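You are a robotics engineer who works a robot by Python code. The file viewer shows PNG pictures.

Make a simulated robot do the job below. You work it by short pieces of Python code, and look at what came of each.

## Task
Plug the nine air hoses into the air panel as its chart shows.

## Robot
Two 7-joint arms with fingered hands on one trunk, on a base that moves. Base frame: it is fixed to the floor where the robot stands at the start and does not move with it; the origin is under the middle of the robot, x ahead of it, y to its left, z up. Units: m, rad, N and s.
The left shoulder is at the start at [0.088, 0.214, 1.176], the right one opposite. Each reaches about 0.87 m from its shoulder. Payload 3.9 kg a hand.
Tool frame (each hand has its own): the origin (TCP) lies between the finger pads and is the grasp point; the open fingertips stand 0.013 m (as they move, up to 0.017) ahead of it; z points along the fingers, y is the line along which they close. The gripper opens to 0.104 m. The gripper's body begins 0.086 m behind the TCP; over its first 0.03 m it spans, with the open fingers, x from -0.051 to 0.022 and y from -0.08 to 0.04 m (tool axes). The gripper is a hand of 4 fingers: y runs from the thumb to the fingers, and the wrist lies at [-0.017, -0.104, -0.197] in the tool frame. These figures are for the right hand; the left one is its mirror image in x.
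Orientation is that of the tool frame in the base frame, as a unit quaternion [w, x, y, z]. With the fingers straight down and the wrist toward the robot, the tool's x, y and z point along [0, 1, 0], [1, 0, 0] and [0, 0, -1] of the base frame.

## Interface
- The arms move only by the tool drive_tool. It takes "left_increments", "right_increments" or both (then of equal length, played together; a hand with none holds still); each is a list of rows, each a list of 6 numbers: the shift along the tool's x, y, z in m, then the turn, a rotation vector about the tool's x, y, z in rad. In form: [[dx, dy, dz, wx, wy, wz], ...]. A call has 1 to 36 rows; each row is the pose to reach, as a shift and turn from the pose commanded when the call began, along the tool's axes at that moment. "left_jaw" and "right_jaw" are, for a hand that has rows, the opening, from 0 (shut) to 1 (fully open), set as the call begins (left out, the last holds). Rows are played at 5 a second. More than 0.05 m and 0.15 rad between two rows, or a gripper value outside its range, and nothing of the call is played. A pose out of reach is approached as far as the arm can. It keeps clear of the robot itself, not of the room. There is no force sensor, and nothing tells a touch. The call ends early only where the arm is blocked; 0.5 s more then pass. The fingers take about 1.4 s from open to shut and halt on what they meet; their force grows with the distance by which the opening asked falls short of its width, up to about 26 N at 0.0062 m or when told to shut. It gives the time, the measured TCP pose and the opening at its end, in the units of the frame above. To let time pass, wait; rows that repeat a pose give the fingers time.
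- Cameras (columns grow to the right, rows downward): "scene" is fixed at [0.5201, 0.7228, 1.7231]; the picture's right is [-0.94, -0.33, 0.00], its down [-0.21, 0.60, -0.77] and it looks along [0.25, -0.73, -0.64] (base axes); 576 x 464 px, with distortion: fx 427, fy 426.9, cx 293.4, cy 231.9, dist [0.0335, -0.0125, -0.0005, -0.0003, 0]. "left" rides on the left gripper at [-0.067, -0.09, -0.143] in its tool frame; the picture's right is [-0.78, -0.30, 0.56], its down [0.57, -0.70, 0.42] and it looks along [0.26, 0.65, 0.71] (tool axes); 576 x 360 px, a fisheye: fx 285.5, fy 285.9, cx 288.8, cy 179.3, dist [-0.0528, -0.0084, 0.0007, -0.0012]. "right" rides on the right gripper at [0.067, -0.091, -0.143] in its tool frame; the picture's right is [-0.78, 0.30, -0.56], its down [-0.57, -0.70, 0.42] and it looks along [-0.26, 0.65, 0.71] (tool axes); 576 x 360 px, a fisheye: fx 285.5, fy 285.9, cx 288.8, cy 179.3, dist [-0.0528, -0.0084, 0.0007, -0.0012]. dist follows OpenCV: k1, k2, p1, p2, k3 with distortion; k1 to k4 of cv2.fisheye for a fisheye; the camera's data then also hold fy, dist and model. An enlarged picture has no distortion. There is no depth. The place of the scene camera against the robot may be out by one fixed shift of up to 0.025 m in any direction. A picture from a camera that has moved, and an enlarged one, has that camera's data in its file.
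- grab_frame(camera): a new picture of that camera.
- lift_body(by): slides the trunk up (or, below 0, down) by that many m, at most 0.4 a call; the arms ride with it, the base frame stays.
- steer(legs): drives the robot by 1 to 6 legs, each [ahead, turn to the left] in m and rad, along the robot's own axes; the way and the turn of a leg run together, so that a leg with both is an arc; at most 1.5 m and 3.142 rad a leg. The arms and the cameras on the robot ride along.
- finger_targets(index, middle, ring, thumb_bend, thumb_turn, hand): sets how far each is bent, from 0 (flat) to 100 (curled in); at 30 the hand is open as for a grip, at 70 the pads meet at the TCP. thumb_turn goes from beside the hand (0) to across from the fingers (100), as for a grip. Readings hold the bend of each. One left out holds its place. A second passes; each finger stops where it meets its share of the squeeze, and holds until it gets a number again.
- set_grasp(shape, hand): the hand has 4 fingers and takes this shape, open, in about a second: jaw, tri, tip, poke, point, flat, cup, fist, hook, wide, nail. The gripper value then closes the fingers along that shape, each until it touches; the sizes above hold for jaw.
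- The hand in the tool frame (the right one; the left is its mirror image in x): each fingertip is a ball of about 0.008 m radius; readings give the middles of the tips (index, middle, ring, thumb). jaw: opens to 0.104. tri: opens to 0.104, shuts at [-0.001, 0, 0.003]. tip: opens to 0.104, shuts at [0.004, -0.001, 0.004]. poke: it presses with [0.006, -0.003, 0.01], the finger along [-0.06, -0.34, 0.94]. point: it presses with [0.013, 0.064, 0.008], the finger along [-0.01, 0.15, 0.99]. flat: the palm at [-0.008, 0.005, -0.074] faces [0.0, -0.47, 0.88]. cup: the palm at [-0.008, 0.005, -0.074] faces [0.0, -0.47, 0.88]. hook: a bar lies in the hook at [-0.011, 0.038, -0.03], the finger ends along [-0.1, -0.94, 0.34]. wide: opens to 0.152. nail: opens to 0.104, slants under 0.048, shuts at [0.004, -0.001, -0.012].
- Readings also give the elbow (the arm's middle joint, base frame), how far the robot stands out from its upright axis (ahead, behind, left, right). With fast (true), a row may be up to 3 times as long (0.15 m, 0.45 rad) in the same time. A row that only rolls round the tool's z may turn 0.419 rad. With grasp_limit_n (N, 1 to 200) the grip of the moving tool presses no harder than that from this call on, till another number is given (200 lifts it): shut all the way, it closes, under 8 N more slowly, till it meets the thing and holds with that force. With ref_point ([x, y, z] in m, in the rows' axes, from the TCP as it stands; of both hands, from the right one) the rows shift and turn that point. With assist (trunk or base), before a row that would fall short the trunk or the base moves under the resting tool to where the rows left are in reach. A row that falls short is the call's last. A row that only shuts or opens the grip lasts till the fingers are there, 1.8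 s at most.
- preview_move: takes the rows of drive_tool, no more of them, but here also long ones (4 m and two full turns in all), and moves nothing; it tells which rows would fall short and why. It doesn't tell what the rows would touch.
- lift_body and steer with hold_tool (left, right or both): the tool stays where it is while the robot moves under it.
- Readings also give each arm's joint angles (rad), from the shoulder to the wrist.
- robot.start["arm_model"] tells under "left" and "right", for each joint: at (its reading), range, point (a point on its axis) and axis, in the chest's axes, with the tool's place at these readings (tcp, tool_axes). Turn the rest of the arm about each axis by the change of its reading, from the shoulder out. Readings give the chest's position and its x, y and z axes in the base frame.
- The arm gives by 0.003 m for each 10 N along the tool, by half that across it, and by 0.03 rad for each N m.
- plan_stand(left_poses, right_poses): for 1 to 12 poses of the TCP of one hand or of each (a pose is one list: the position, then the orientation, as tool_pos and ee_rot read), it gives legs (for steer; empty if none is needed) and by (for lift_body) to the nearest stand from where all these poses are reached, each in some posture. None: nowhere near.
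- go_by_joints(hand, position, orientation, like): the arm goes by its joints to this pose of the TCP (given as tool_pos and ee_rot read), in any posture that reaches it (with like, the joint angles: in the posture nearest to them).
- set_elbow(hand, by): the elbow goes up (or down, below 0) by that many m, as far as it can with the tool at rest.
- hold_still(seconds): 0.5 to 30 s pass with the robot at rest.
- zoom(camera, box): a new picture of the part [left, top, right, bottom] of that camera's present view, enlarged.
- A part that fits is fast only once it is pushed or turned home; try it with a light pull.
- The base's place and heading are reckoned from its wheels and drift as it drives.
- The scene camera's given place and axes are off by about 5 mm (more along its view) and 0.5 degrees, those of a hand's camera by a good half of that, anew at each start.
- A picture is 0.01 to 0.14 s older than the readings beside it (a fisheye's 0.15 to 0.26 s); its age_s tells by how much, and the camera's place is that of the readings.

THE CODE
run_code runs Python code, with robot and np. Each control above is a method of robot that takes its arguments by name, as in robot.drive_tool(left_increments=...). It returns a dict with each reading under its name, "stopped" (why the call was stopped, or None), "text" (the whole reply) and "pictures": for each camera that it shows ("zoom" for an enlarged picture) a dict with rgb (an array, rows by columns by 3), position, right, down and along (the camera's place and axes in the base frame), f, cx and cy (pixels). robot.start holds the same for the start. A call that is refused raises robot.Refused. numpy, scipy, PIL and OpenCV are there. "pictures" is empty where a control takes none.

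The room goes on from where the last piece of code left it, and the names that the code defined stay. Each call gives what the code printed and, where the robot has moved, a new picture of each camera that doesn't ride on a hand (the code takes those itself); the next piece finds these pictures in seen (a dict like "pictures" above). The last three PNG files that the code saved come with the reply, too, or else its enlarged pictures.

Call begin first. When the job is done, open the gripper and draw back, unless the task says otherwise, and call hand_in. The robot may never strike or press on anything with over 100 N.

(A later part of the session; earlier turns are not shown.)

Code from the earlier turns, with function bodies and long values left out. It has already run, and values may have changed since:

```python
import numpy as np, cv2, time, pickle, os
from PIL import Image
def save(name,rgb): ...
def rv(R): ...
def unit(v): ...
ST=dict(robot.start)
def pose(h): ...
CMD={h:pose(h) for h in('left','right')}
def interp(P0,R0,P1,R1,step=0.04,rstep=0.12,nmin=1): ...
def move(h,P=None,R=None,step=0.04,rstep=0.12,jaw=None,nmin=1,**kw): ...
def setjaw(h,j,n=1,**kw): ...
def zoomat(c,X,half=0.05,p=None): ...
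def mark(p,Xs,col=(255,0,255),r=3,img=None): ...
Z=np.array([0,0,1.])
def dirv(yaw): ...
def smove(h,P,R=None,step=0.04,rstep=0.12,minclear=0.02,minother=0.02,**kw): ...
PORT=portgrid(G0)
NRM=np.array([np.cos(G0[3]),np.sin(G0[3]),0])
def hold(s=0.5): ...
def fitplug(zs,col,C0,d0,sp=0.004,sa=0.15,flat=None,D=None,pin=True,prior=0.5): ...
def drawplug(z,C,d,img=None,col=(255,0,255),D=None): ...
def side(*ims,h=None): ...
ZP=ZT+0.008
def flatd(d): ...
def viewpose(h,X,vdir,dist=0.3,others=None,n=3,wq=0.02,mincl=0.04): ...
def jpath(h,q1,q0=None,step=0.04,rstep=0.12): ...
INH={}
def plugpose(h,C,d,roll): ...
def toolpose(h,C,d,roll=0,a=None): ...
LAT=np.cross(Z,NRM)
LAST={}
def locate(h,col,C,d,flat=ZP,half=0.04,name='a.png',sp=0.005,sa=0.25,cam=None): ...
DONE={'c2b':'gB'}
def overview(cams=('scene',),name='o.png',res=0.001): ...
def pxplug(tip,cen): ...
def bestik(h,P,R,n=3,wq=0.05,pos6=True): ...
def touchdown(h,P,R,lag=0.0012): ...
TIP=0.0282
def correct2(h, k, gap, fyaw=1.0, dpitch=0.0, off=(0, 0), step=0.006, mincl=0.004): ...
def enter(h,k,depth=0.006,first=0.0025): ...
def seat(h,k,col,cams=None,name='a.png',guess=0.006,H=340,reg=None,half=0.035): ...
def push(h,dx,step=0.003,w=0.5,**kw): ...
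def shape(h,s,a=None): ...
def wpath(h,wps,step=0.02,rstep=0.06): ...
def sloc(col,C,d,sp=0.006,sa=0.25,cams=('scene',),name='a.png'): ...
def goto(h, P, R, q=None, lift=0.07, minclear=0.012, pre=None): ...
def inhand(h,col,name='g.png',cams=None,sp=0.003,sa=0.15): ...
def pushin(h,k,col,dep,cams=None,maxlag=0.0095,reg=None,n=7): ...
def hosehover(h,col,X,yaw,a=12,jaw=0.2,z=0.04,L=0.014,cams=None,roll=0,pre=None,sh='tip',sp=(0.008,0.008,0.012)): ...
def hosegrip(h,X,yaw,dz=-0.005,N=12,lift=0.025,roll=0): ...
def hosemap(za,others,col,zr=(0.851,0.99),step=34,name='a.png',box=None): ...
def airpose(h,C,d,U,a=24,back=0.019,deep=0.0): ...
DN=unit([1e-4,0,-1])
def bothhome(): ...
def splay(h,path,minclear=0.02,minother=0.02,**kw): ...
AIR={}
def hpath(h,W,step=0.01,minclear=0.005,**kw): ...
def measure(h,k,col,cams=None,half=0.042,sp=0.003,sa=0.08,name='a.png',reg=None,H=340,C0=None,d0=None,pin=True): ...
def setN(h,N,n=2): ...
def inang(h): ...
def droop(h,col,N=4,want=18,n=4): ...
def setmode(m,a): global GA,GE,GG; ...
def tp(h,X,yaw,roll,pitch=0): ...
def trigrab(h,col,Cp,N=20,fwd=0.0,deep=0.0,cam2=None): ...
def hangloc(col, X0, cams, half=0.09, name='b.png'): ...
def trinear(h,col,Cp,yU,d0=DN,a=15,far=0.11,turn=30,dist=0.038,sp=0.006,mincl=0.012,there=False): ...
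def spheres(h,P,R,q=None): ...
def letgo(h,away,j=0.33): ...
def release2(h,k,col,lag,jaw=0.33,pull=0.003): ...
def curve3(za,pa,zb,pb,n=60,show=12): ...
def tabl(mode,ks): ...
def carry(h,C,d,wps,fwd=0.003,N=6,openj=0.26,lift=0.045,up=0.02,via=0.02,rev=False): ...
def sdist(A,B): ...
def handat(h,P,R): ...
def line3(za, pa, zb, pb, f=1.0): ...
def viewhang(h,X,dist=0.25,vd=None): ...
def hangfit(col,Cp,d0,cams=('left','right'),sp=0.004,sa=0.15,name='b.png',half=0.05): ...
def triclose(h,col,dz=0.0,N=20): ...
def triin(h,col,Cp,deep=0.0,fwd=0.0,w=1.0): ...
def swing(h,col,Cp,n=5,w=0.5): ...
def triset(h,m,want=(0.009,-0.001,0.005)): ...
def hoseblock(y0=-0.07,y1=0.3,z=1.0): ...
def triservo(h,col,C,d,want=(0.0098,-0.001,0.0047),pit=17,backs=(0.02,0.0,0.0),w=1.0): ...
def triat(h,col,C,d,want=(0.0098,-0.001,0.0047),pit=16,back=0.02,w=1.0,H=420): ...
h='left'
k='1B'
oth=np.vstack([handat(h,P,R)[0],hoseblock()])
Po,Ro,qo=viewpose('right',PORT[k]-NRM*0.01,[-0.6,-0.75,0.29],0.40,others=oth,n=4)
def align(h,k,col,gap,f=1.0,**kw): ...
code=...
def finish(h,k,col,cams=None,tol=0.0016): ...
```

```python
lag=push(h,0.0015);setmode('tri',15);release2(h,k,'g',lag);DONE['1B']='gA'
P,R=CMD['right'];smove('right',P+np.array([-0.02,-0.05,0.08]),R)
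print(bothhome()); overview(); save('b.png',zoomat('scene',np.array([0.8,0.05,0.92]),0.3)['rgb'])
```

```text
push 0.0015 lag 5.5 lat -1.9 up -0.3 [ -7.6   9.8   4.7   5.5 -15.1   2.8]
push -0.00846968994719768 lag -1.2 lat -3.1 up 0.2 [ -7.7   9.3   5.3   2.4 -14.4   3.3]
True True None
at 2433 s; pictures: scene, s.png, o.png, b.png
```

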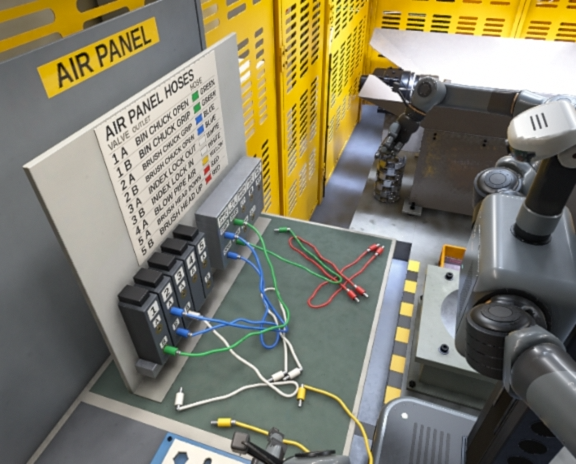

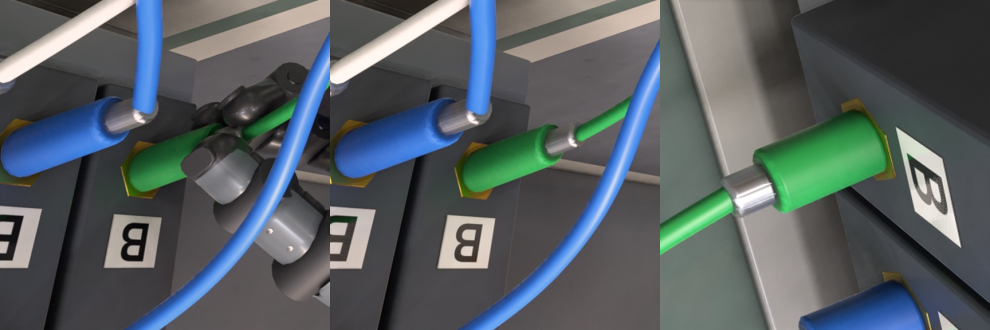

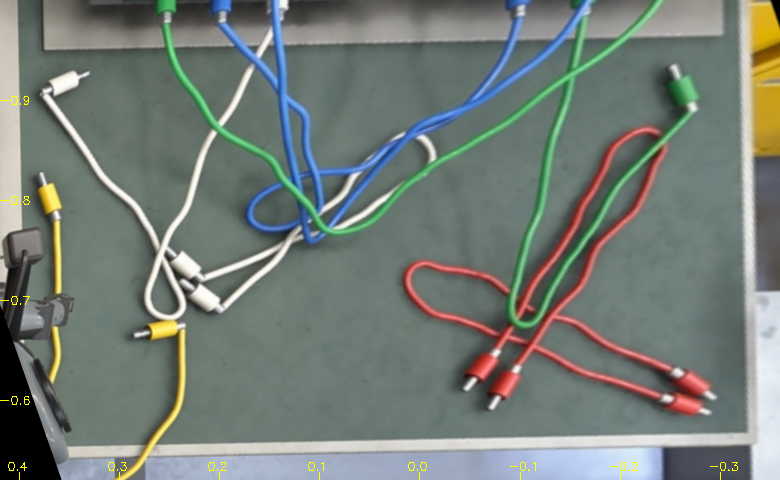

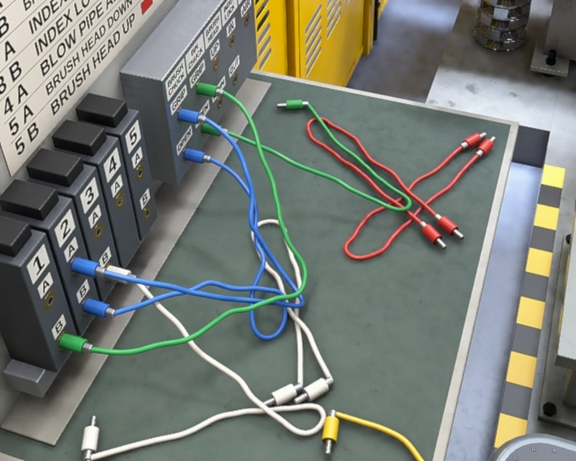

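```python
code='''
def sleevehover(h,col,C,d,a=20,jaw=0.30,z=0.025,rev=False,pre=None,sp=0.006,sa=0.25):
    shape(h,'nail',a);setjaw(h,jaw);d=flatd(d);P,R=toolpose(h,np.array([C[0],C[1],ZP]),-d if rev else d,0)
    near=np.linalg.norm(CMD[h][0]-P)<0.09 and np.linalg.norm(rv(CMD[h][1].T@R))<0.9
    ok=smove(h,P+Z*z,R,step=0.02,minclear=0.006,minother=0.012) if near else goto(h,P+Z*z,R,pre=pre,minclear=0.006)
    if not ok: return None,None
    hold();C,d,_=locate(h,col,C,d,sp=sp,sa=sa,half=0.06);return C,d
def sleevegrip(h,col,C,d,lift=0.025,N=8,rev=False,fwd=0.0):
    d=flatd(d);X=np.array([C[0],C[1],ZP]);P,R=toolpose(h,X+d*fwd,-d if rev else d,0)
    move(h,P+Z*0.016,R,step=0.01);touchdown(h,P-Z*0.0005,R,0.001);setjaw(h,0.0,grasp_limit_n=N);hold()
    P1,R1=pose(h);INH[h]=(R1.T@(X-P1),R1.T@d);w0=ST[h+'_gripper_width']
    P,R=CMD[h];move(h,P+Z*lift,R,step=0.008);hold();print('width',w0,ST[h+'_gripper_width']);return inhand(h,col,sa=0.3)
'''
open('/workdir/lib49.py','a').write(code);exec(code)
h='right';C,d=sloc('g',*pxplug((673,66),(683,91)),name=None)
C,d=sleevehover(h,'g',C,d,a=22)
```

```text
plug [ 0.9073 -0.2612  0.86  ] (27.5, 2.0) score 47.4
plug [ 0.9082 -0.2639  0.86  ] (24.7, 1.5) score 41.6
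at 2440 s; pictures: scene, a.png
```

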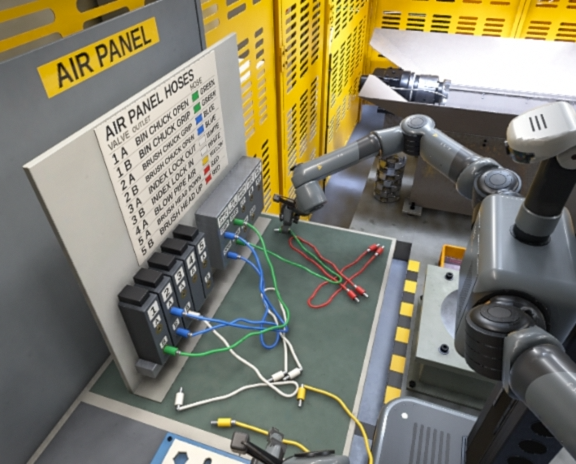

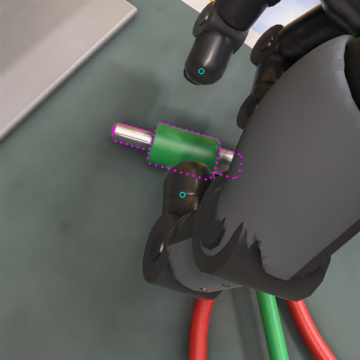

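```python
s=sleevegrip(h,'g',C,d,lift=0.03,N=10,fwd=-0.002)
```

```text
touch lag [np.float64(-0.8), np.float64(1.2)] tips z [0.862  0.8626]
width 0.0083 0.0083
inhand [  3.5  -1.1 -10.6] [ 0.89 -0.24  0.39] score 42 tips [  8.4   8.5 -12.3  -0.1 -15.4 -12.5]
at 2447 s; pictures: scene, g.png
```

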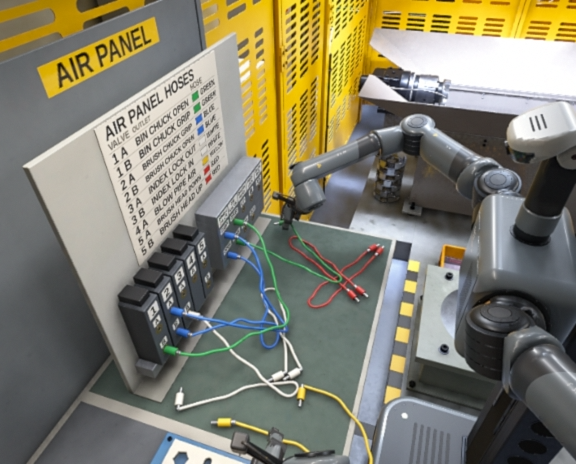

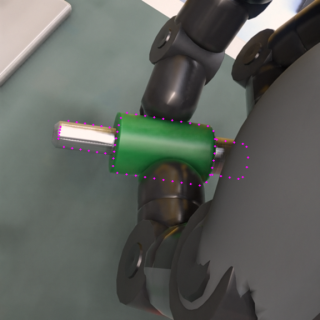

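```python
print(hpath(h,[((0.875,-0.24,0.96),20,0,0),((0.82,-0.13,1.05),30,0,0),((0.76,-0.01,1.05),55,0,0),((0.69,0.08,0.97),80,0,0)],step=0.012));hold()
inhand(h,'g',sp=0.004,sa=0.4);save('b.png',zoomat('scene',np.array([0.75,-0.02,0.92]),0.22)['rgb'])
```

```text
moved True
True
inhand [  2.2  -1.4 -10. ] [ 0.9  -0.26  0.35] score 38 tips [  8.4   8.5 -12.3  -0.1 -15.4 -12.5]
at 2457 s; pictures: scene, g.png, b.png
```

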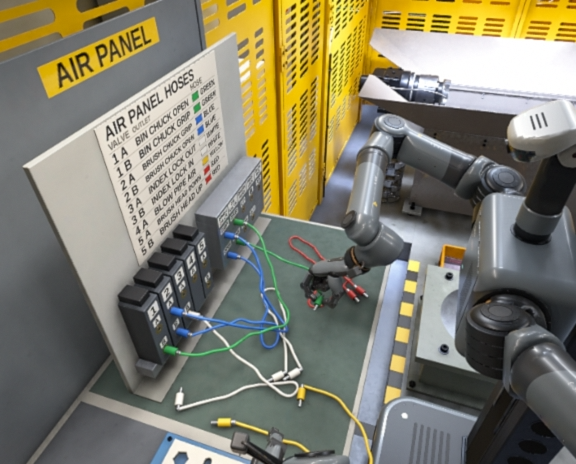

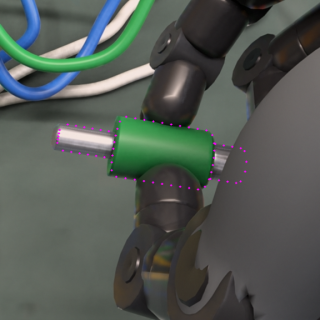

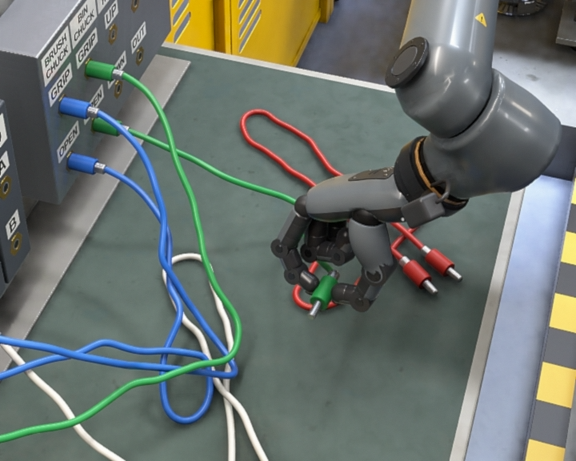

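```python
code='''
def putdown(h,C,yaw,jaw=0.3,up=0.06,a=20):
    setmode('nail',a);P,R=toolpose(h,np.array([C[0],C[1],ZP]),dirv(yaw),0)
    if not smove(h,P+Z*0.014,R,step=0.012,minclear=-0.001,minother=0.012): return False
    move(h,P+Z*0.002,R,step=0.005);hold();setjaw(h,jaw);hold();move(h,P+Z*up,R,step=0.012);return True
'''
open('/workdir/lib49.py','a').write(code);exec(code)
print(putdown(h,(0.665,0.115),85));P,R=CMD[h];smove(h,P+np.array([0,-0.20,0.08]),R);hold();overview()
```

```text
True
at 2467 s; pictures: scene, o.png
```

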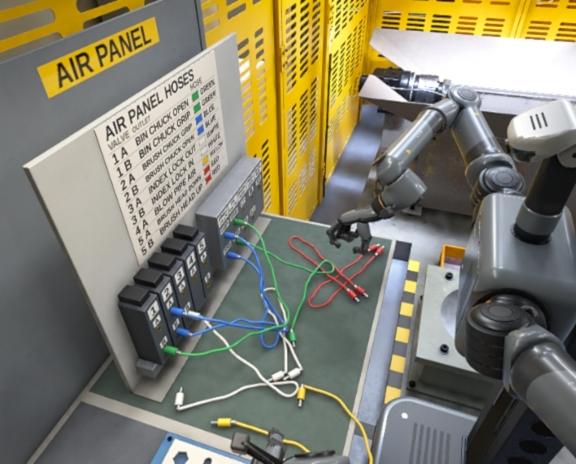

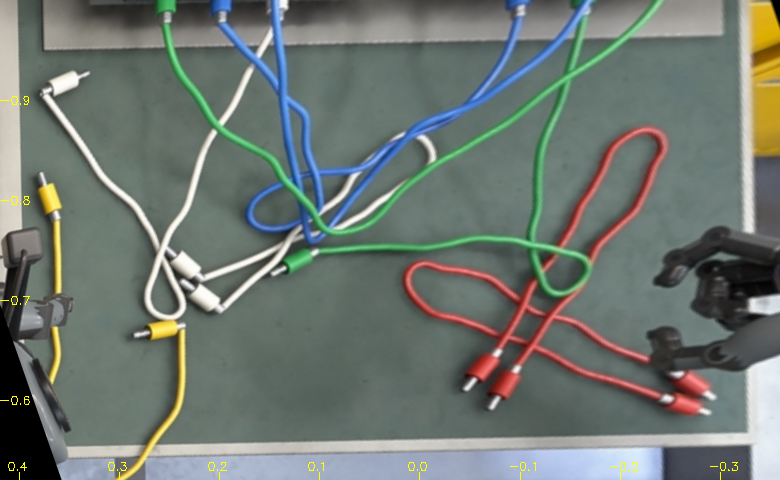

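```python
X=np.array([0.755,-0.02,0.875]);zr=zoomat('right',X,0.14);zl=zoomat('left',X,0.14);zs_=zoomat('scene',X,0.14)
G=hosemap(zs_,[zr,zl],'g',zr=(0.851,0.93),step=30)
a=np.array(Image.open('a.png'));save('a.png',side(a,zr['rgb'],zl['rgb'],h=430))
```

```text
0(740,121,854) 1(755,-102,867) 2(749,69,868) 3(811,178,913) 4(765,121,889) 5(748,93,866) 6(749,50,872) 7(830,203,915) 8(798,161,905) 9(759,96,897) 10(785,144,901) 11(805,51,927) 12(737,-113,862) 13(753,-22,876) 14(823,189,915) 15(747,29,878) 16(768,78,899) 17(748,2,874) 18(781,69,907) 19(794,62,919) 20(753,-44,888) 21(740,-146,873) 22(828,-78,902) 23(808,-86,892) 24(788,-95,883)
at 2467 s; pictures: a.png
```

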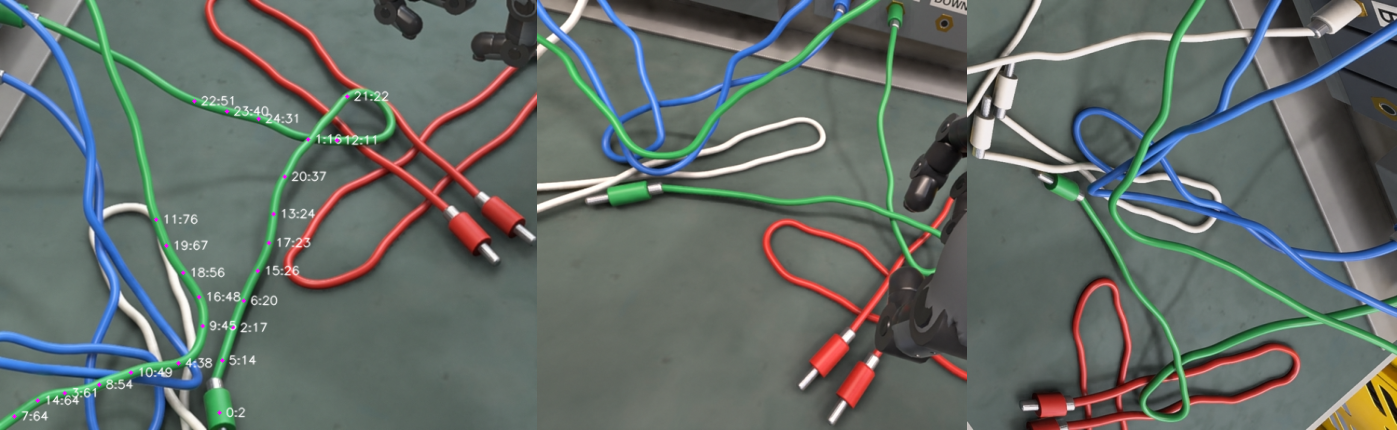

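```python
X=np.array([0.749,-0.003,0.876])
X1,d1=hosehover('right','g',X,92,a=20,jaw=0.2,z=0.04,cams=['right','left'],sp=(0.004,0.004,0.004))
```

```text
hose [ 0.7526 -0.0029  0.8707] (99.2, 23.1) score 1.4
at 2473 s; pictures: scene, a.png
```

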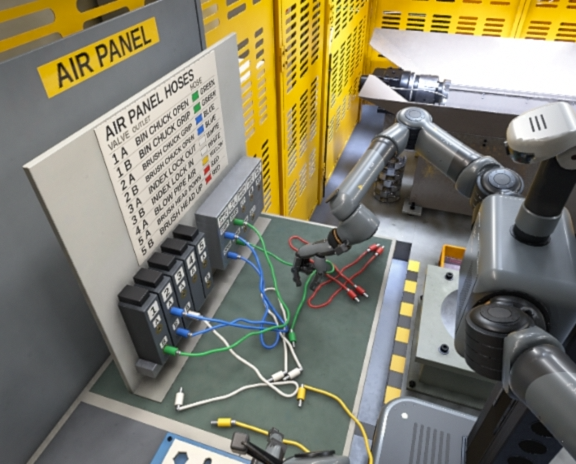

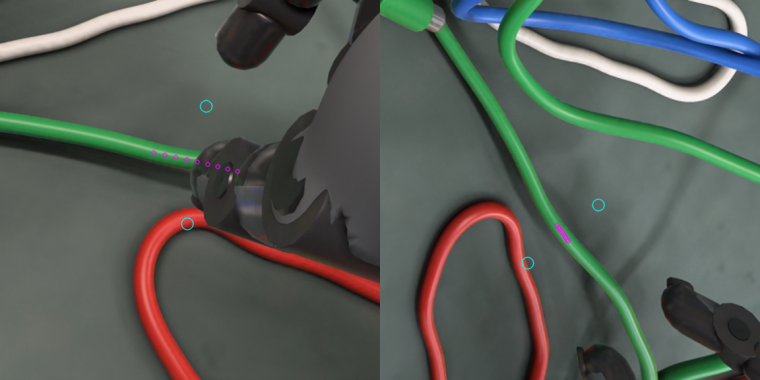

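```python
setmode('tip',20);X=np.array([0.7515,-0.003,0.872]);hosegrip('right',X,92,dz=-0.006,N=14,lift=0.015)
z1=zoomat('right',X+Z*0.01,0.05)
print(hpath('right',[((0.69,0.0,0.91),95,0,0),((0.68,0.02,1.03),95,15,0),((0.73,0.06,1.19),92,28,0)],step=0.015));hold(1.5)
save('b.png',side(z1['rgb'],zoomat('scene',np.array([0.78,0.05,1.05]),0.2)['rgb'],h=450))
```

```text
tips [  6.9   3.7   5.    0.5 -12.4   2.7]
moved True
True
at 2486 s; pictures: scene, b.png
```

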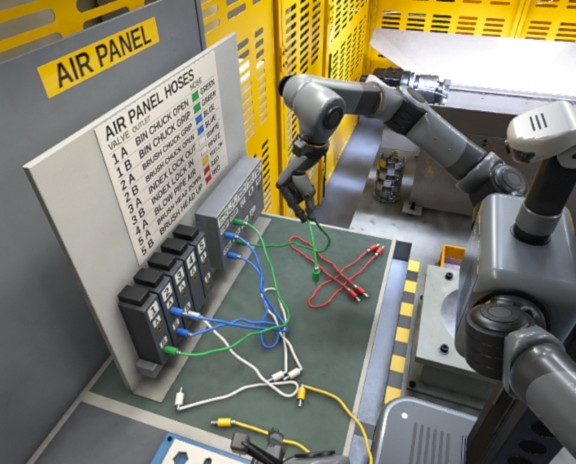

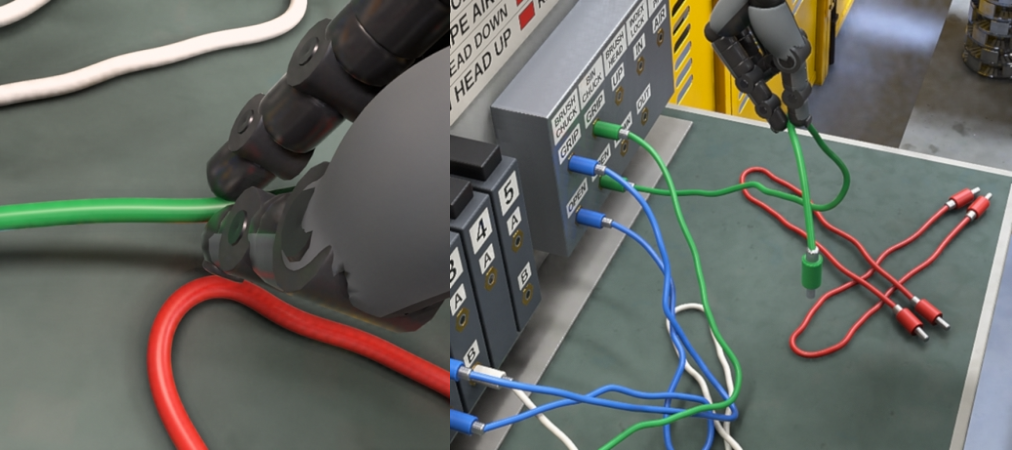

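```python
code='''
def hangdir(col,C,cam,yaw):
    z=zoomat(cam,C,0.045);best=None
    for t in (0,20,40):
        r=fitplug([z],col,C,DN*np.cos(np.radians(t))+dirv(yaw)*np.sin(np.radians(t)),0.004,0.2)
        if best is None or r[2]>best[2]: best=r
    print(' dir',best[0],best[1].round(2),'%.0f'%best[2]);return best[0],best[1],z
def tristage(h,col,X0,yU,pit=16,want=(0.0085,-0.001,0.004),far=0.08):
    o='left' if h=='right' else 'right';sx=1 if h=='right' else -1
    C=hangloc(col,X0,[o,'scene'],half=0.07,name=None);_,d,z0=hangdir(col,C,o,-90*sx);C=_*0.5+C*0.5
    shape(h,'tri',pit);setjaw(h,0.36);U=unit(dirv(yU)-d*(d@dirv(yU)));AIR.update(U=U,a=pit);P,R=airpose(h,C,d,U,pit,back=0.026)
    q=bestik(h,P+U*far,R)
    if q is None: print('no ik');return None,None
    path=jpath(h,q);path+=interp(*path[-1],P+U*0.036,R,0.015)
    if not splay(h,path,minclear=0.012,minother=0.01): return None,None
    hold(1.5);z1=zoomat(h,C,0.045);C1,d1,s1=fitplug([z1],col,C,d,0.005,0.02);C2,d2,z2=hangdir(col,C1,o,-90*sx);print(' own',C1,'%.0f'%s1)
    C3,d3,s3=fitplug([z1,z2],col,(C1+C2)/2,d2,0.002,0.02);print(' both',C3,'%.0f'%s3)
    save('b.png',side(drawplug(z0,_,d),drawplug(z1,C1,d1),drawplug(z2,C2,d2),h=280))
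    if s1<30: return C1,d2
    C=0.65*C1+0.35*C2;triat(h,col,C,d2,want=want,pit=pit,H=450);return C,d2
'''
open('/workdir/lib49.py','a').write(code);exec(code)
Cp,dp=tristage('left','g',np.array([0.72,0.14,1.12]),115)
```

```text
hang [0.682  0.1346 1.0985] [0.0003 0.0003]
Traceback (most recent call last):
  File "code326", line 23, in <module>
    Cp,dp=tristage('left','g',np.array([0.72,0.14,1.12]),115)
          ~~~~~~~~^^^^^^^^^^^^^^^^^^^^^^^^^^^^^^^^^^^^^^^^^^^
ValueError: unknown file extension:
at 2486 s; pictures: 3929_zoom.png, 3931_zoom.png
```

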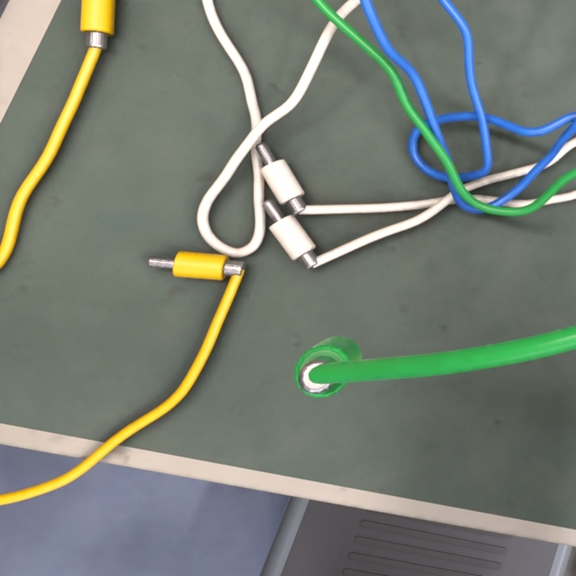

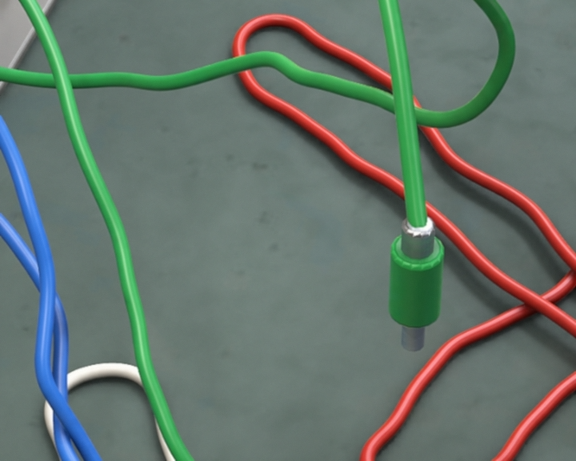

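```python
code=code.replace("half=0.07,name=None)","half=0.07)").replace("for t in (0,20,40):","for t in (-12,8,25,40):")
open('/workdir/lib49.py','a').write(code);exec(code)
P,R=CMD['right'];move('right',P+np.array([0.045,-0.015,0.02]),R,step=0.006);hold(2)
Cp,dp=tristage('left','g',np.array([0.727,0.12,1.118]),115)
```

```text
hang [0.7284 0.1184 1.1263] [0.0008 0.0008]
 dir [0.7305 0.1221 1.1389] [-0.01 -0.03 -1.  ] 44
 dir [0.7316 0.1215 1.1441] [-0.02 -0.02 -1.  ] 45
 own [0.7269 0.1188 1.1373] 52
 both [0.7271 0.1249 1.1376] 34
  in hand [-10.2   1.    5.1] [-0.96 -0.02  0.29] 53
  in hand [-7.2 -4.5  3.4] [-0.96  0.01  0.28] 43
at 2502 s; pictures: scene, b.png, a.png
```

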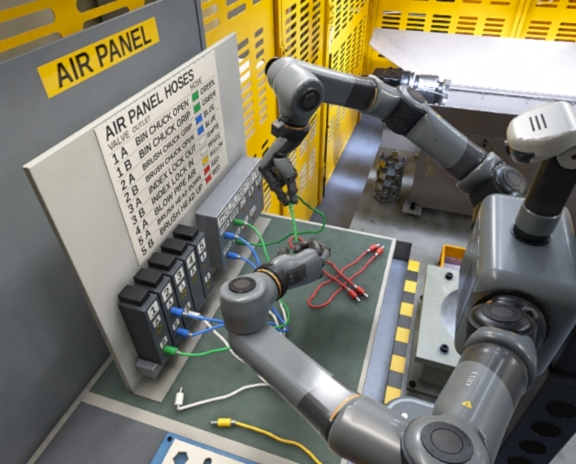

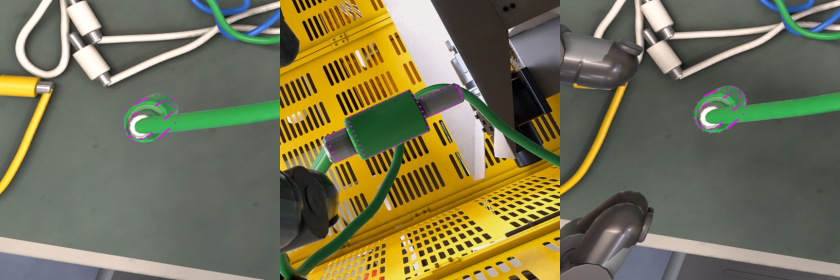

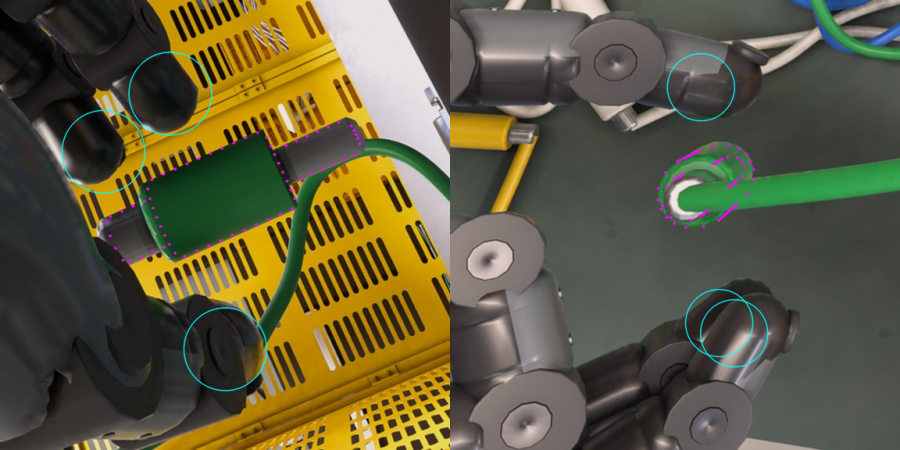

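```python
h='left';hold(2);Pm,Rm=pose(h);T=np.array(ST[h+'_fingertips']);print(T*1e3);TW=Pm+T[[0,1,3]]@Rm.T
for i in range(2):
    zs=[zoomat(c_,Cp,0.04) for c_ in ('left','right')];out=[]
    for z in zs:
        C_,d_,s=fitplug([z],'g',Cp,dp,0.003,0.02 if z is zs[0] else 0.08);print('  in hand',(Rm.T@(C_-Pm)*1e3).round(1),(Rm.T@d_).round(2),'%.0f'%s,'ray',(Rm.T@unit(Cp-z['position'])).round(2));out.append(mark(z,TW,(0,255,255),int(0.008*z['f']/((Cp-z['position'])@z['along'])),drawplug(z,C_,d_)))
    hold(0.5)
save('a.png',side(*out,h=576))
```

```text
[[ -9.   27.6   3.7]
 [ 10.8  25.9   4.6]
 [ 29.9  -6.8 -54.5]
 [ -0.4 -27.2   2.6]]
  in hand [-10.3   0.6   4.2] [-0.96 -0.01  0.29] 53 ray [0.3  0.5  0.81]
  in hand [-7.  -4.4  3.3] [-0.96  0.01  0.28] 44 ray [-0.99  0.12  0.09]
  in hand [-10.1   1.    5.1] [-0.96 -0.02  0.28] 54 ray [0.3  0.5  0.81]
  in hand [-6.5 -4.5  3.3] [-0.96  0.01  0.28] 44 ray [-0.99  0.12  0.09]
at 2505 s; pictures: scene, a.png
```

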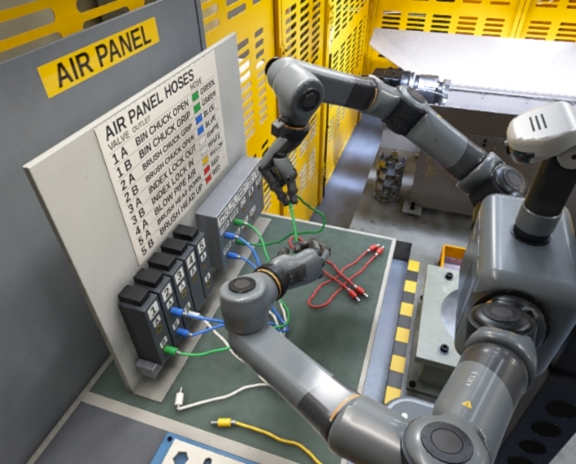

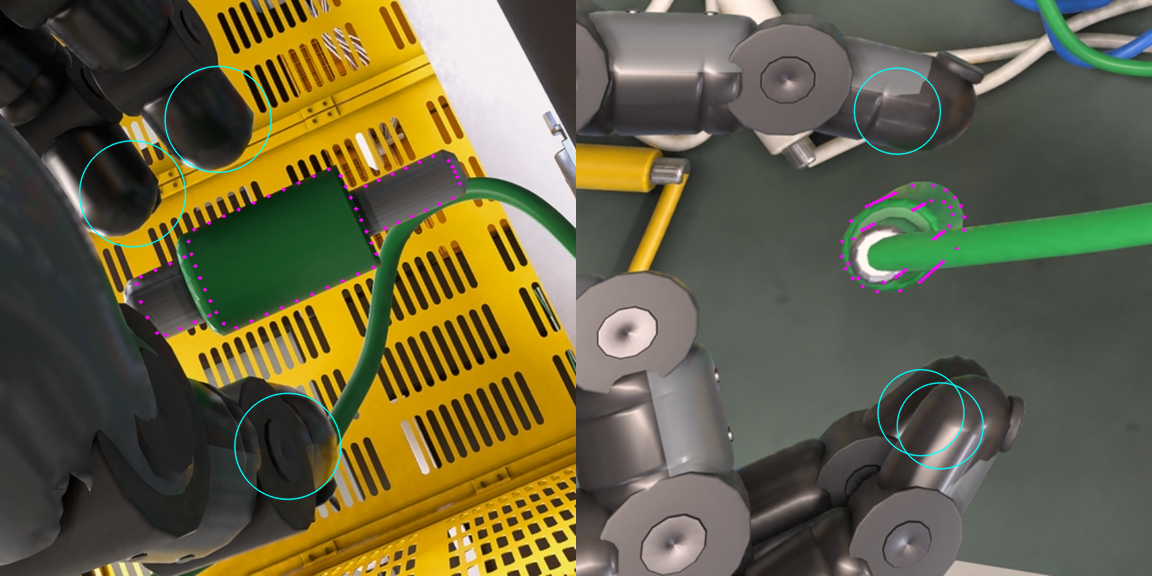

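```python
P,R=CMD[h];move(h,P+R@np.array([-0.001,-0.002,-0.0045]),R,nmin=2);setjaw(h,0.21);hold(1.5)
Pm,Rm=pose(h);T=np.array(ST[h+'_fingertips']);print(T*1e3);TW=Pm+T[[0,1,3]]@Rm.T
zs=[zoomat(c_,Cp,0.035) for c_ in ('left','right')];out=[]
for z in zs:
    C_,d_,s=fitplug([z],'g',Cp,dp,0.003,0.02 if z is zs[0] else 0.08);print('  in hand',(Rm.T@(C_-Pm)*1e3).round(1),(Rm.T@d_).round(2),'%.0f'%s);out.append(mark(z,TW,(0,255,255),int(0.008*z['f']/((Cp-z['position'])@z['along'])),drawplug(z,C_,d_)))
save('a.png',side(*out,h=576))
```

```text
[[ -8.2  18.7   4.3]
 [ 11.1  17.4   4.4]
 [ 29.9  -6.8 -54.5]
 [ -0.3 -19.7   3. ]]
  in hand [-9.3 -0.5  4.3] [-0.96 -0.01  0.27] 46
  in hand [-6.4 -3.   6.6] [-0.96  0.    0.28] 43
at 2508 s; pictures: scene, a.png
```

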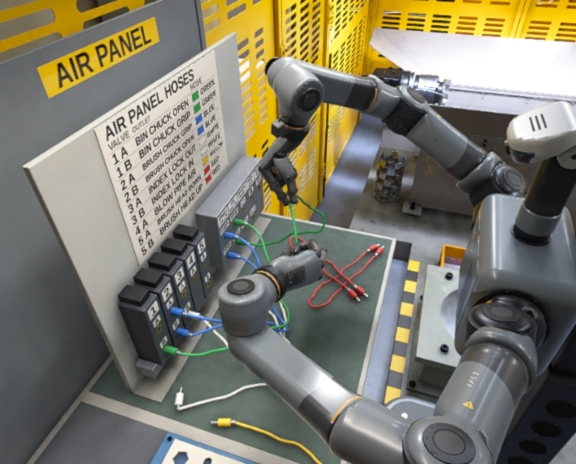

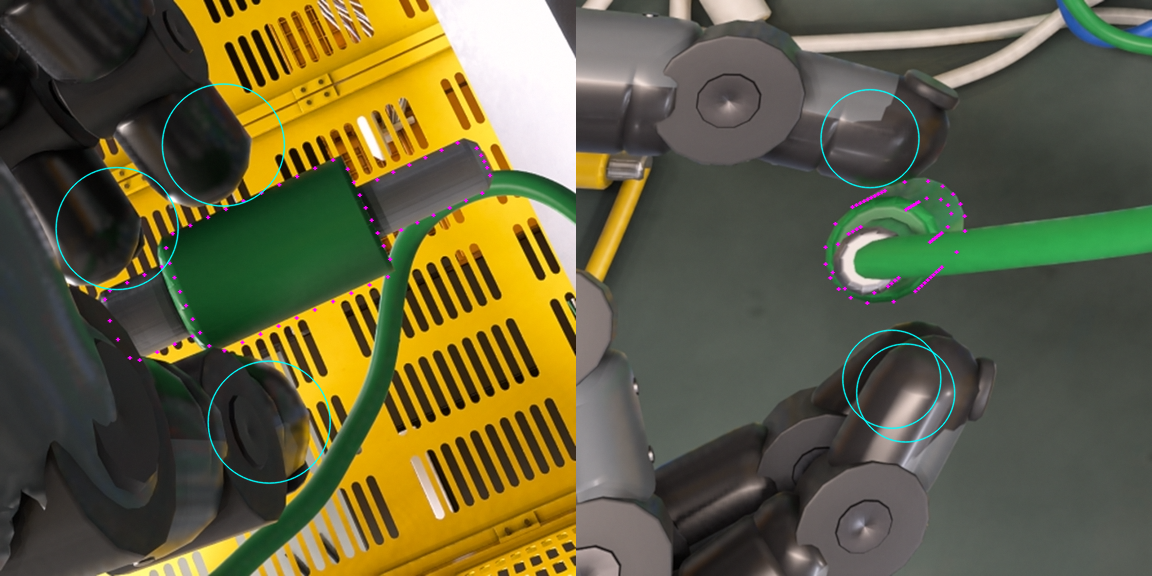

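```python
triclose('left','g',-0.001,N=20);hold(2);print(np.array(ST['left_fingertips'])[[0,1,3]]*1e3)
save('a.png',side(*[zoomat(c_,Cp,0.035)['rgb'] for c_ in ('left','right')],h=450))
```

```text
w 0.0047 [[-7.8, 9.6, 3.1], [10.4, 7.5, 2.9], [2.1, -10.1, 1.5]]
inhand [-12.6  -2.1   6.3] [-0.96 -0.2   0.17] score 45 tips [ -7.8   9.6   3.1   2.1 -10.1   1.5]
[[ -7.8   9.6   3.1]
 [ 10.4   7.5   2.9]
 [  2.1 -10.1   1.5]]
at 2513 s; pictures: scene, g.png, a.png
```

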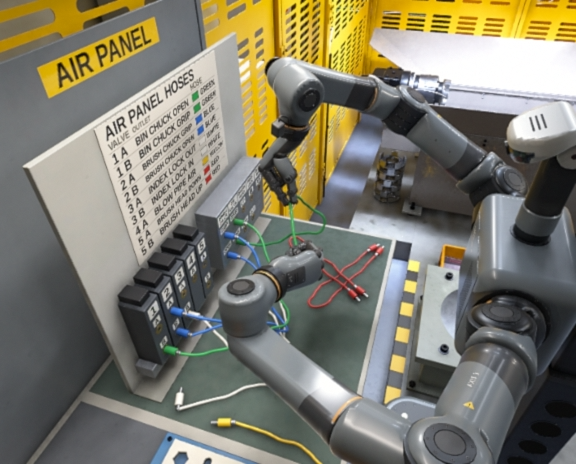

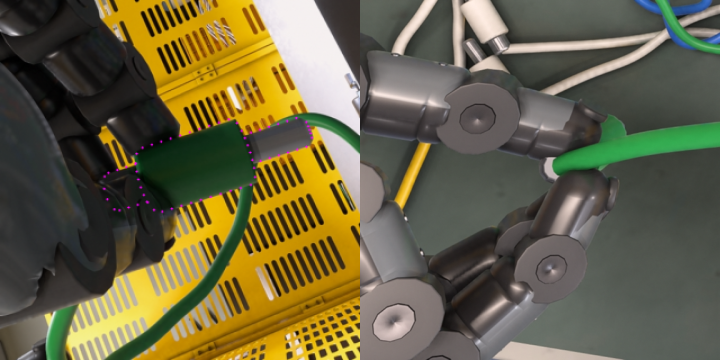

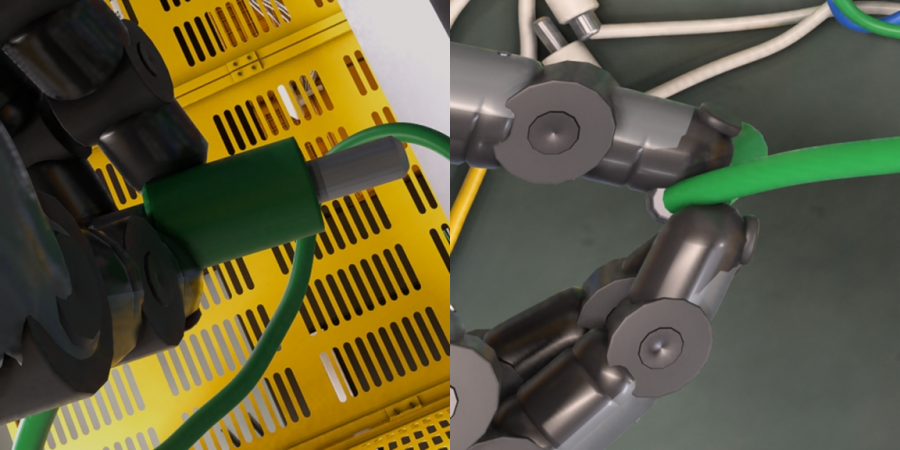

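```python
code='''
def trilook(h,col,C,d,H=500):
    o='left' if h=='right' else 'right';Pm,Rm=pose(h);TW=Pm+np.array(ST[h+'_fingertips'])[[0,1,3]]@Rm.T;zs=[zoomat(c_,C,0.035) for c_ in (h,o)];out=[]
    for z in zs:
        C_,d_,s=fitplug([z],col,C,d,0.003,0.02 if z is zs[0] else 0.08);print('  in hand',(Rm.T@(C_-Pm)*1e3).round(1),(Rm.T@d_).round(2),'%.0f'%s,'ray',(Rm.T@unit(C-z['position'])).round(2));out.append(mark(z,TW,(0,255,255),int(0.008*z['f']/((C-z['position'])@z['along'])),drawplug(z,C_,d_)))
    save('a.png',side(*out,h=H))
'''
open('/workdir/lib49.py','a').write(code);exec(code)
setjaw(h,0.24);P,R=CMD[h];move(h,P+dp*0.0045,R,nmin=2);hold(3);trilook(h,'g',Cp,dp,576)
```

```text
in hand [-7.3 -1.7  2.5] [-0.96 -0.01  0.27] 47 ray [0.32 0.48 0.82]
  in hand [-4.  -3.3  7.5] [-0.96  0.02  0.28] 42 ray [-0.99  0.12  0.09]
at 2518 s; pictures: scene, a.png
```

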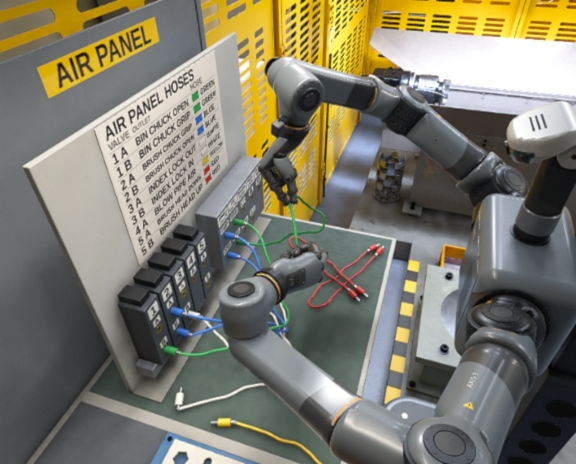

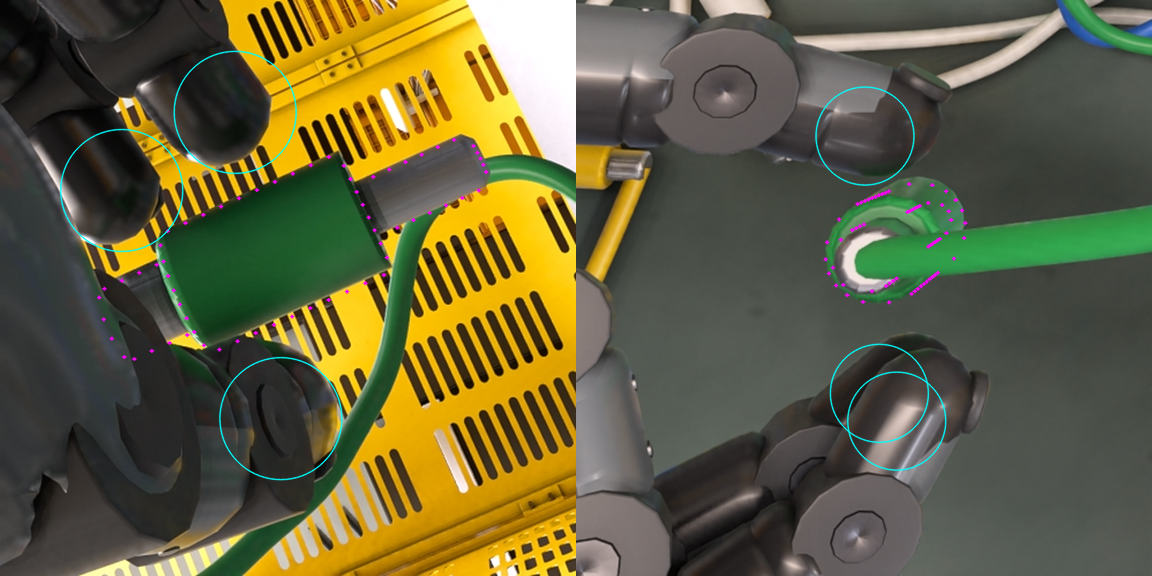

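```python
triclose('left','g',0.0,N=20);hold(2);print(np.array(ST['left_fingertips'])[[0,1,3]]*1e3);trilook(h,'g',Cp,dp,450)
```

```text
w 0.0075 [[-7.7, 10.6, 4.2], [10.3, 9.2, 3.1], [0.3, -14.8, 2.3]]
inhand [-7.2 -2.4  0.5] [-0.96 -0.1   0.24] score 44 tips [ -7.7  10.6   4.2   0.3 -14.8   2.3]
[[ -7.7  10.6   4.2]
 [ 10.3   9.2   3.1]
 [  0.3 -14.8   2.3]]
  in hand [-6.6 -0.5  4.1] [-0.95 -0.06  0.3 ] 39 ray [0.32 0.48 0.82]
  in hand [-4.2 -1.5 10.8] [-0.95 -0.04  0.3 ] 21 ray [-0.99  0.12  0.09]
at 2522 s; pictures: scene, g.png, a.png
```

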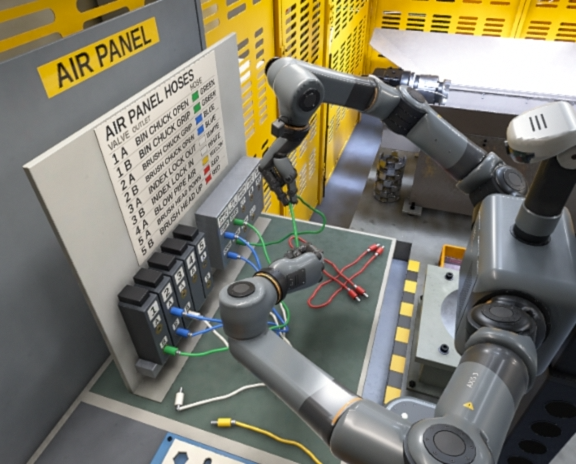

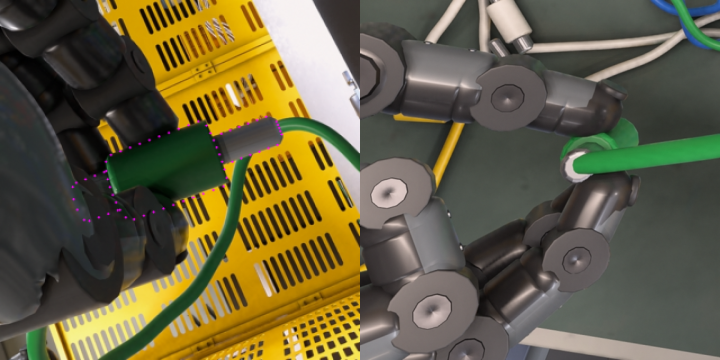

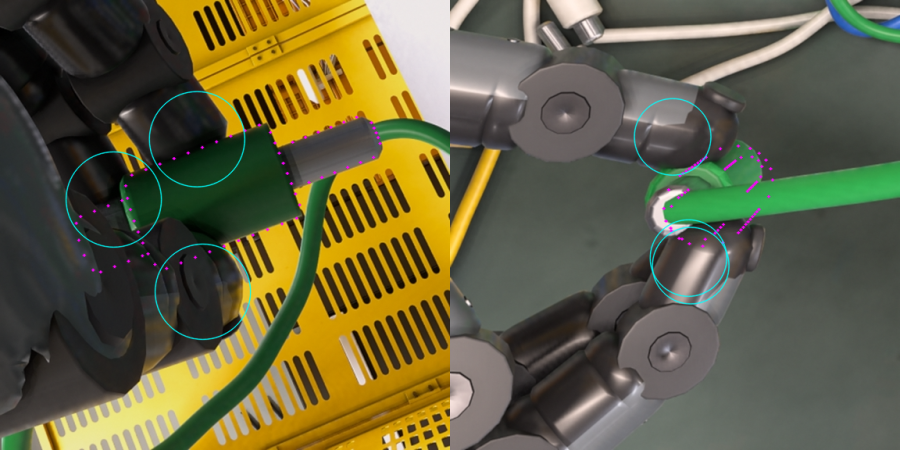

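```python
INH['left']=(np.array([-0.006,-0.001,0.005]),unit([-0.91,-0.04,0.41]))
setmode('tip',12);print(letgo('right',(-0.02,-0.10,0.03)))
h='left';k='1A';setmode('tri',15)
W=[plugpose(h,np.array(C_),NRM,ro) for C_,ro in [((0.78,0.17,1.13),55),((0.85,0.28,1.10),48),((0.885,0.304,1.04),45),(PORT[k]-NRM*(0.02+TIP),45)]]
print(splay(h,wpath(h,W,0.01,0.06),minclear=0.012));hold()
print(np.array(ST['left_fingertips'])[[0,1,3]]*1e3)
P,R=plugpose(h,PORT[k]-NRM*0.02,NRM,45);oth=np.vstack([handat(h,P,R)[0],hoseblock(z=1.02)])
Po,Ro,qo=viewpose('right',PORT[k]-NRM*0.01,[-0.45,-0.72,0.52],0.36,others=oth,n=4)
print(splay('right',jpath('right',qo),minclear=0.015,minother=0.012));hold()
measure(h,k,'g',sp=0.004,sa=0.12,H=420)
```

```text
True
True
[[ -7.7  10.6   4.2]
 [ 11.    7.8   3.2]
 [  1.5 -14.5   1.8]]
view right cost 0.001 dir [-0.46 -0.71  0.54] dist 0.37 q [ 1.06  0.62 -0.67  1.54 -1.94  0.8  -1.96] P [0.869 0.134 1.088]
True
 reg left [-0.7 -2.1  0.3] q 0.50; reg right [ 2.8 -2.8 -1.3] q 0.53;
 tip gap 19.6 left -1.0 up 0.4 | yaw 0.9 pitch 0.8 | score 32 | inhand [-5.6 -0.2  5.8] [-0.92 -0.04  0.39]
at 2543 s; pictures: scene, a.png
```

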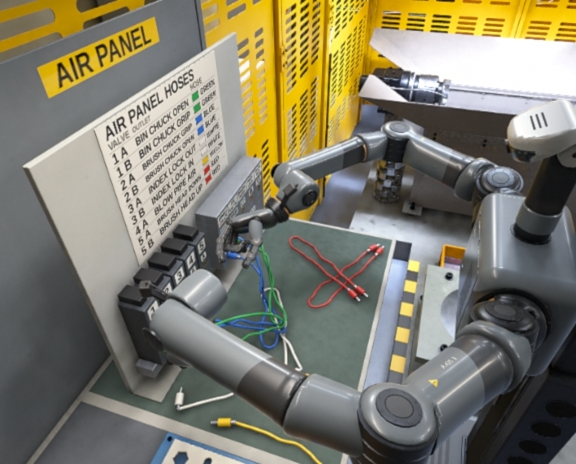

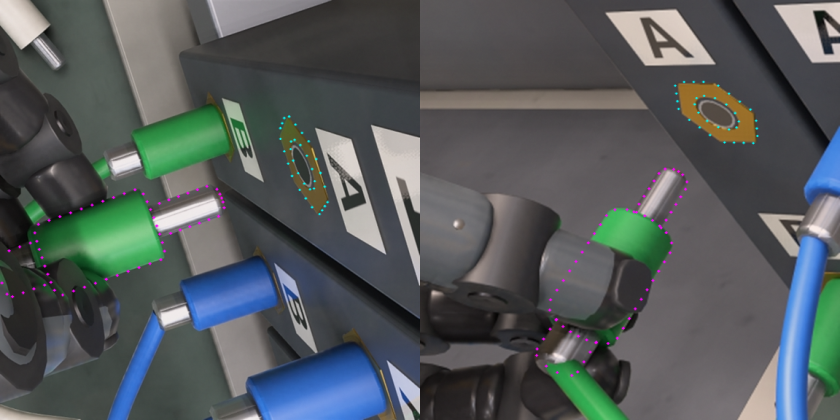

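```python
dep,lag=finish(h,k,'g')
```

```text
clear 0.023 (2, 0) home 0.004 (2, 0)
 reg left [-0.3 -0.7  0.1] q 0.38; reg right [ 2.8 -2.9 -1.4] q 0.44;
 tip gap 2.9 left 0.1 up 0.4 | yaw 1.2 pitch 1.7 | score 32 | inhand [-6.7 -0.3  4.5] [-0.93 -0.04  0.37]
entered; lag 0.7 lat -0.8 up 2.7 [ -7.7  10.6   4.2   1.5 -14.5   1.8]
 depth 4.0 of 15.7 | left 0.3 up -0.0 | yaw -1.5 pitch 0.1 | score 20
push 0.005 lag 0.7 lat -2.5 up 1.7 [ -7.7  10.6   4.2   1.5 -14.5   1.8]
 depth 9.2 of 15.7 | left 0.0 up 0.1 | yaw -1.5 pitch 0.2 | score 20
push 0.005 lag 3.9 lat -2.0 up -0.5 [ -7.7  10.6   4.2   2.3 -13.8   1.5]
 depth 9.9 of 15.7 | left -1.4 up 0.9 | yaw -0.4 pitch -1.2 | score 21
push 0.005 lag 6.9 lat -0.2 up -0.1 [ -7.7  10.6   4.2   3.  -14.3   2.1]
 depth 12.1 of 15.7 | left 0.3 up -0.1 | yaw -1.5 pitch 0.0 | score 19
push 0.003 lag 6.8 lat -0.6 up 0.5 [ -7.7  10.6   4.2   2.8 -14.    2.6]
 depth 17.3 of 15.7 | left -0.5 up 0.3 | yaw -1.4 pitch 0.0 | score 16
at 2552 s; pictures: scene, b.png, a.png
```

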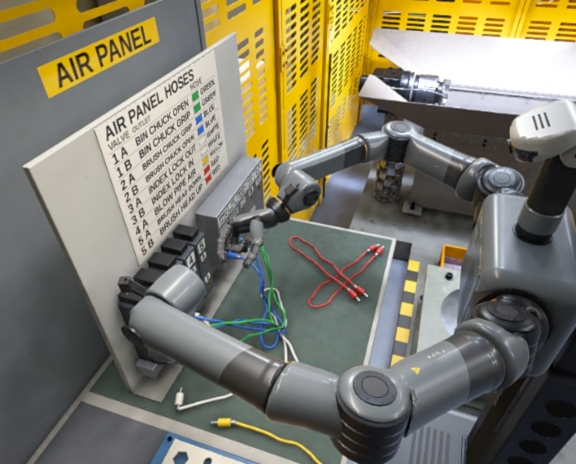

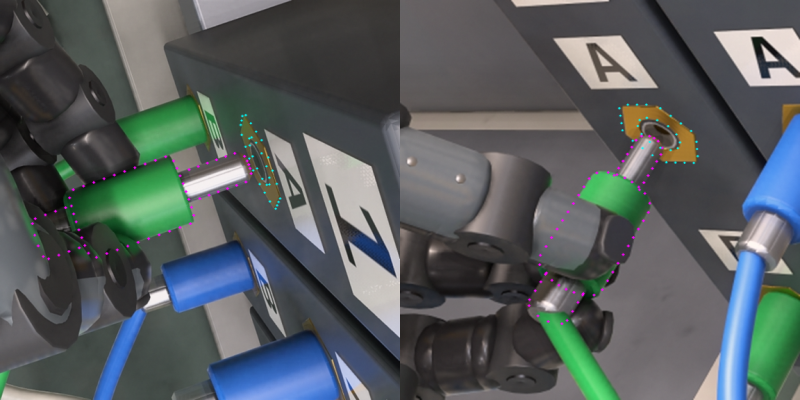

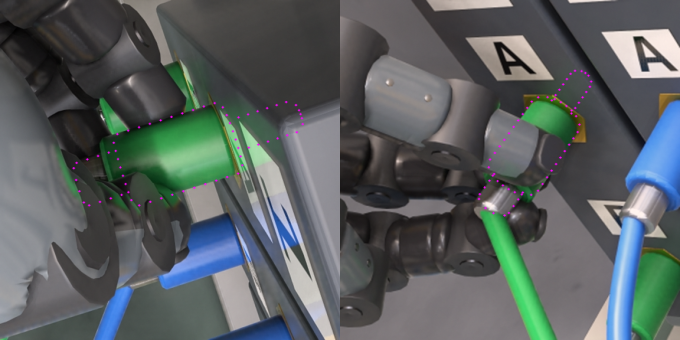

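```python
lag=push(h,0.001);setmode('tri',15);release2(h,k,'g',lag);DONE['1A']='gB'
P,R=CMD['right'];smove('right',P+np.array([-0.06,-0.08,0.05]),R)
print(bothhome()); overview(); save('b.png',zoomat('scene',np.array([0.8,0.05,0.92]),0.3)['rgb'])
```

```text
push 0.001 lag 7.8 lat -0.6 up 0.5 [ -7.7  10.6   4.2   2.8 -14.    2.6]
push -0.010779585443656502 lag -1.4 lat -1.6 up 0.5 [ -7.7  10.6   4.2   1.  -14.2   2.2]
True True None
at 2569 s; pictures: scene, s.png, o.png, b.png
```

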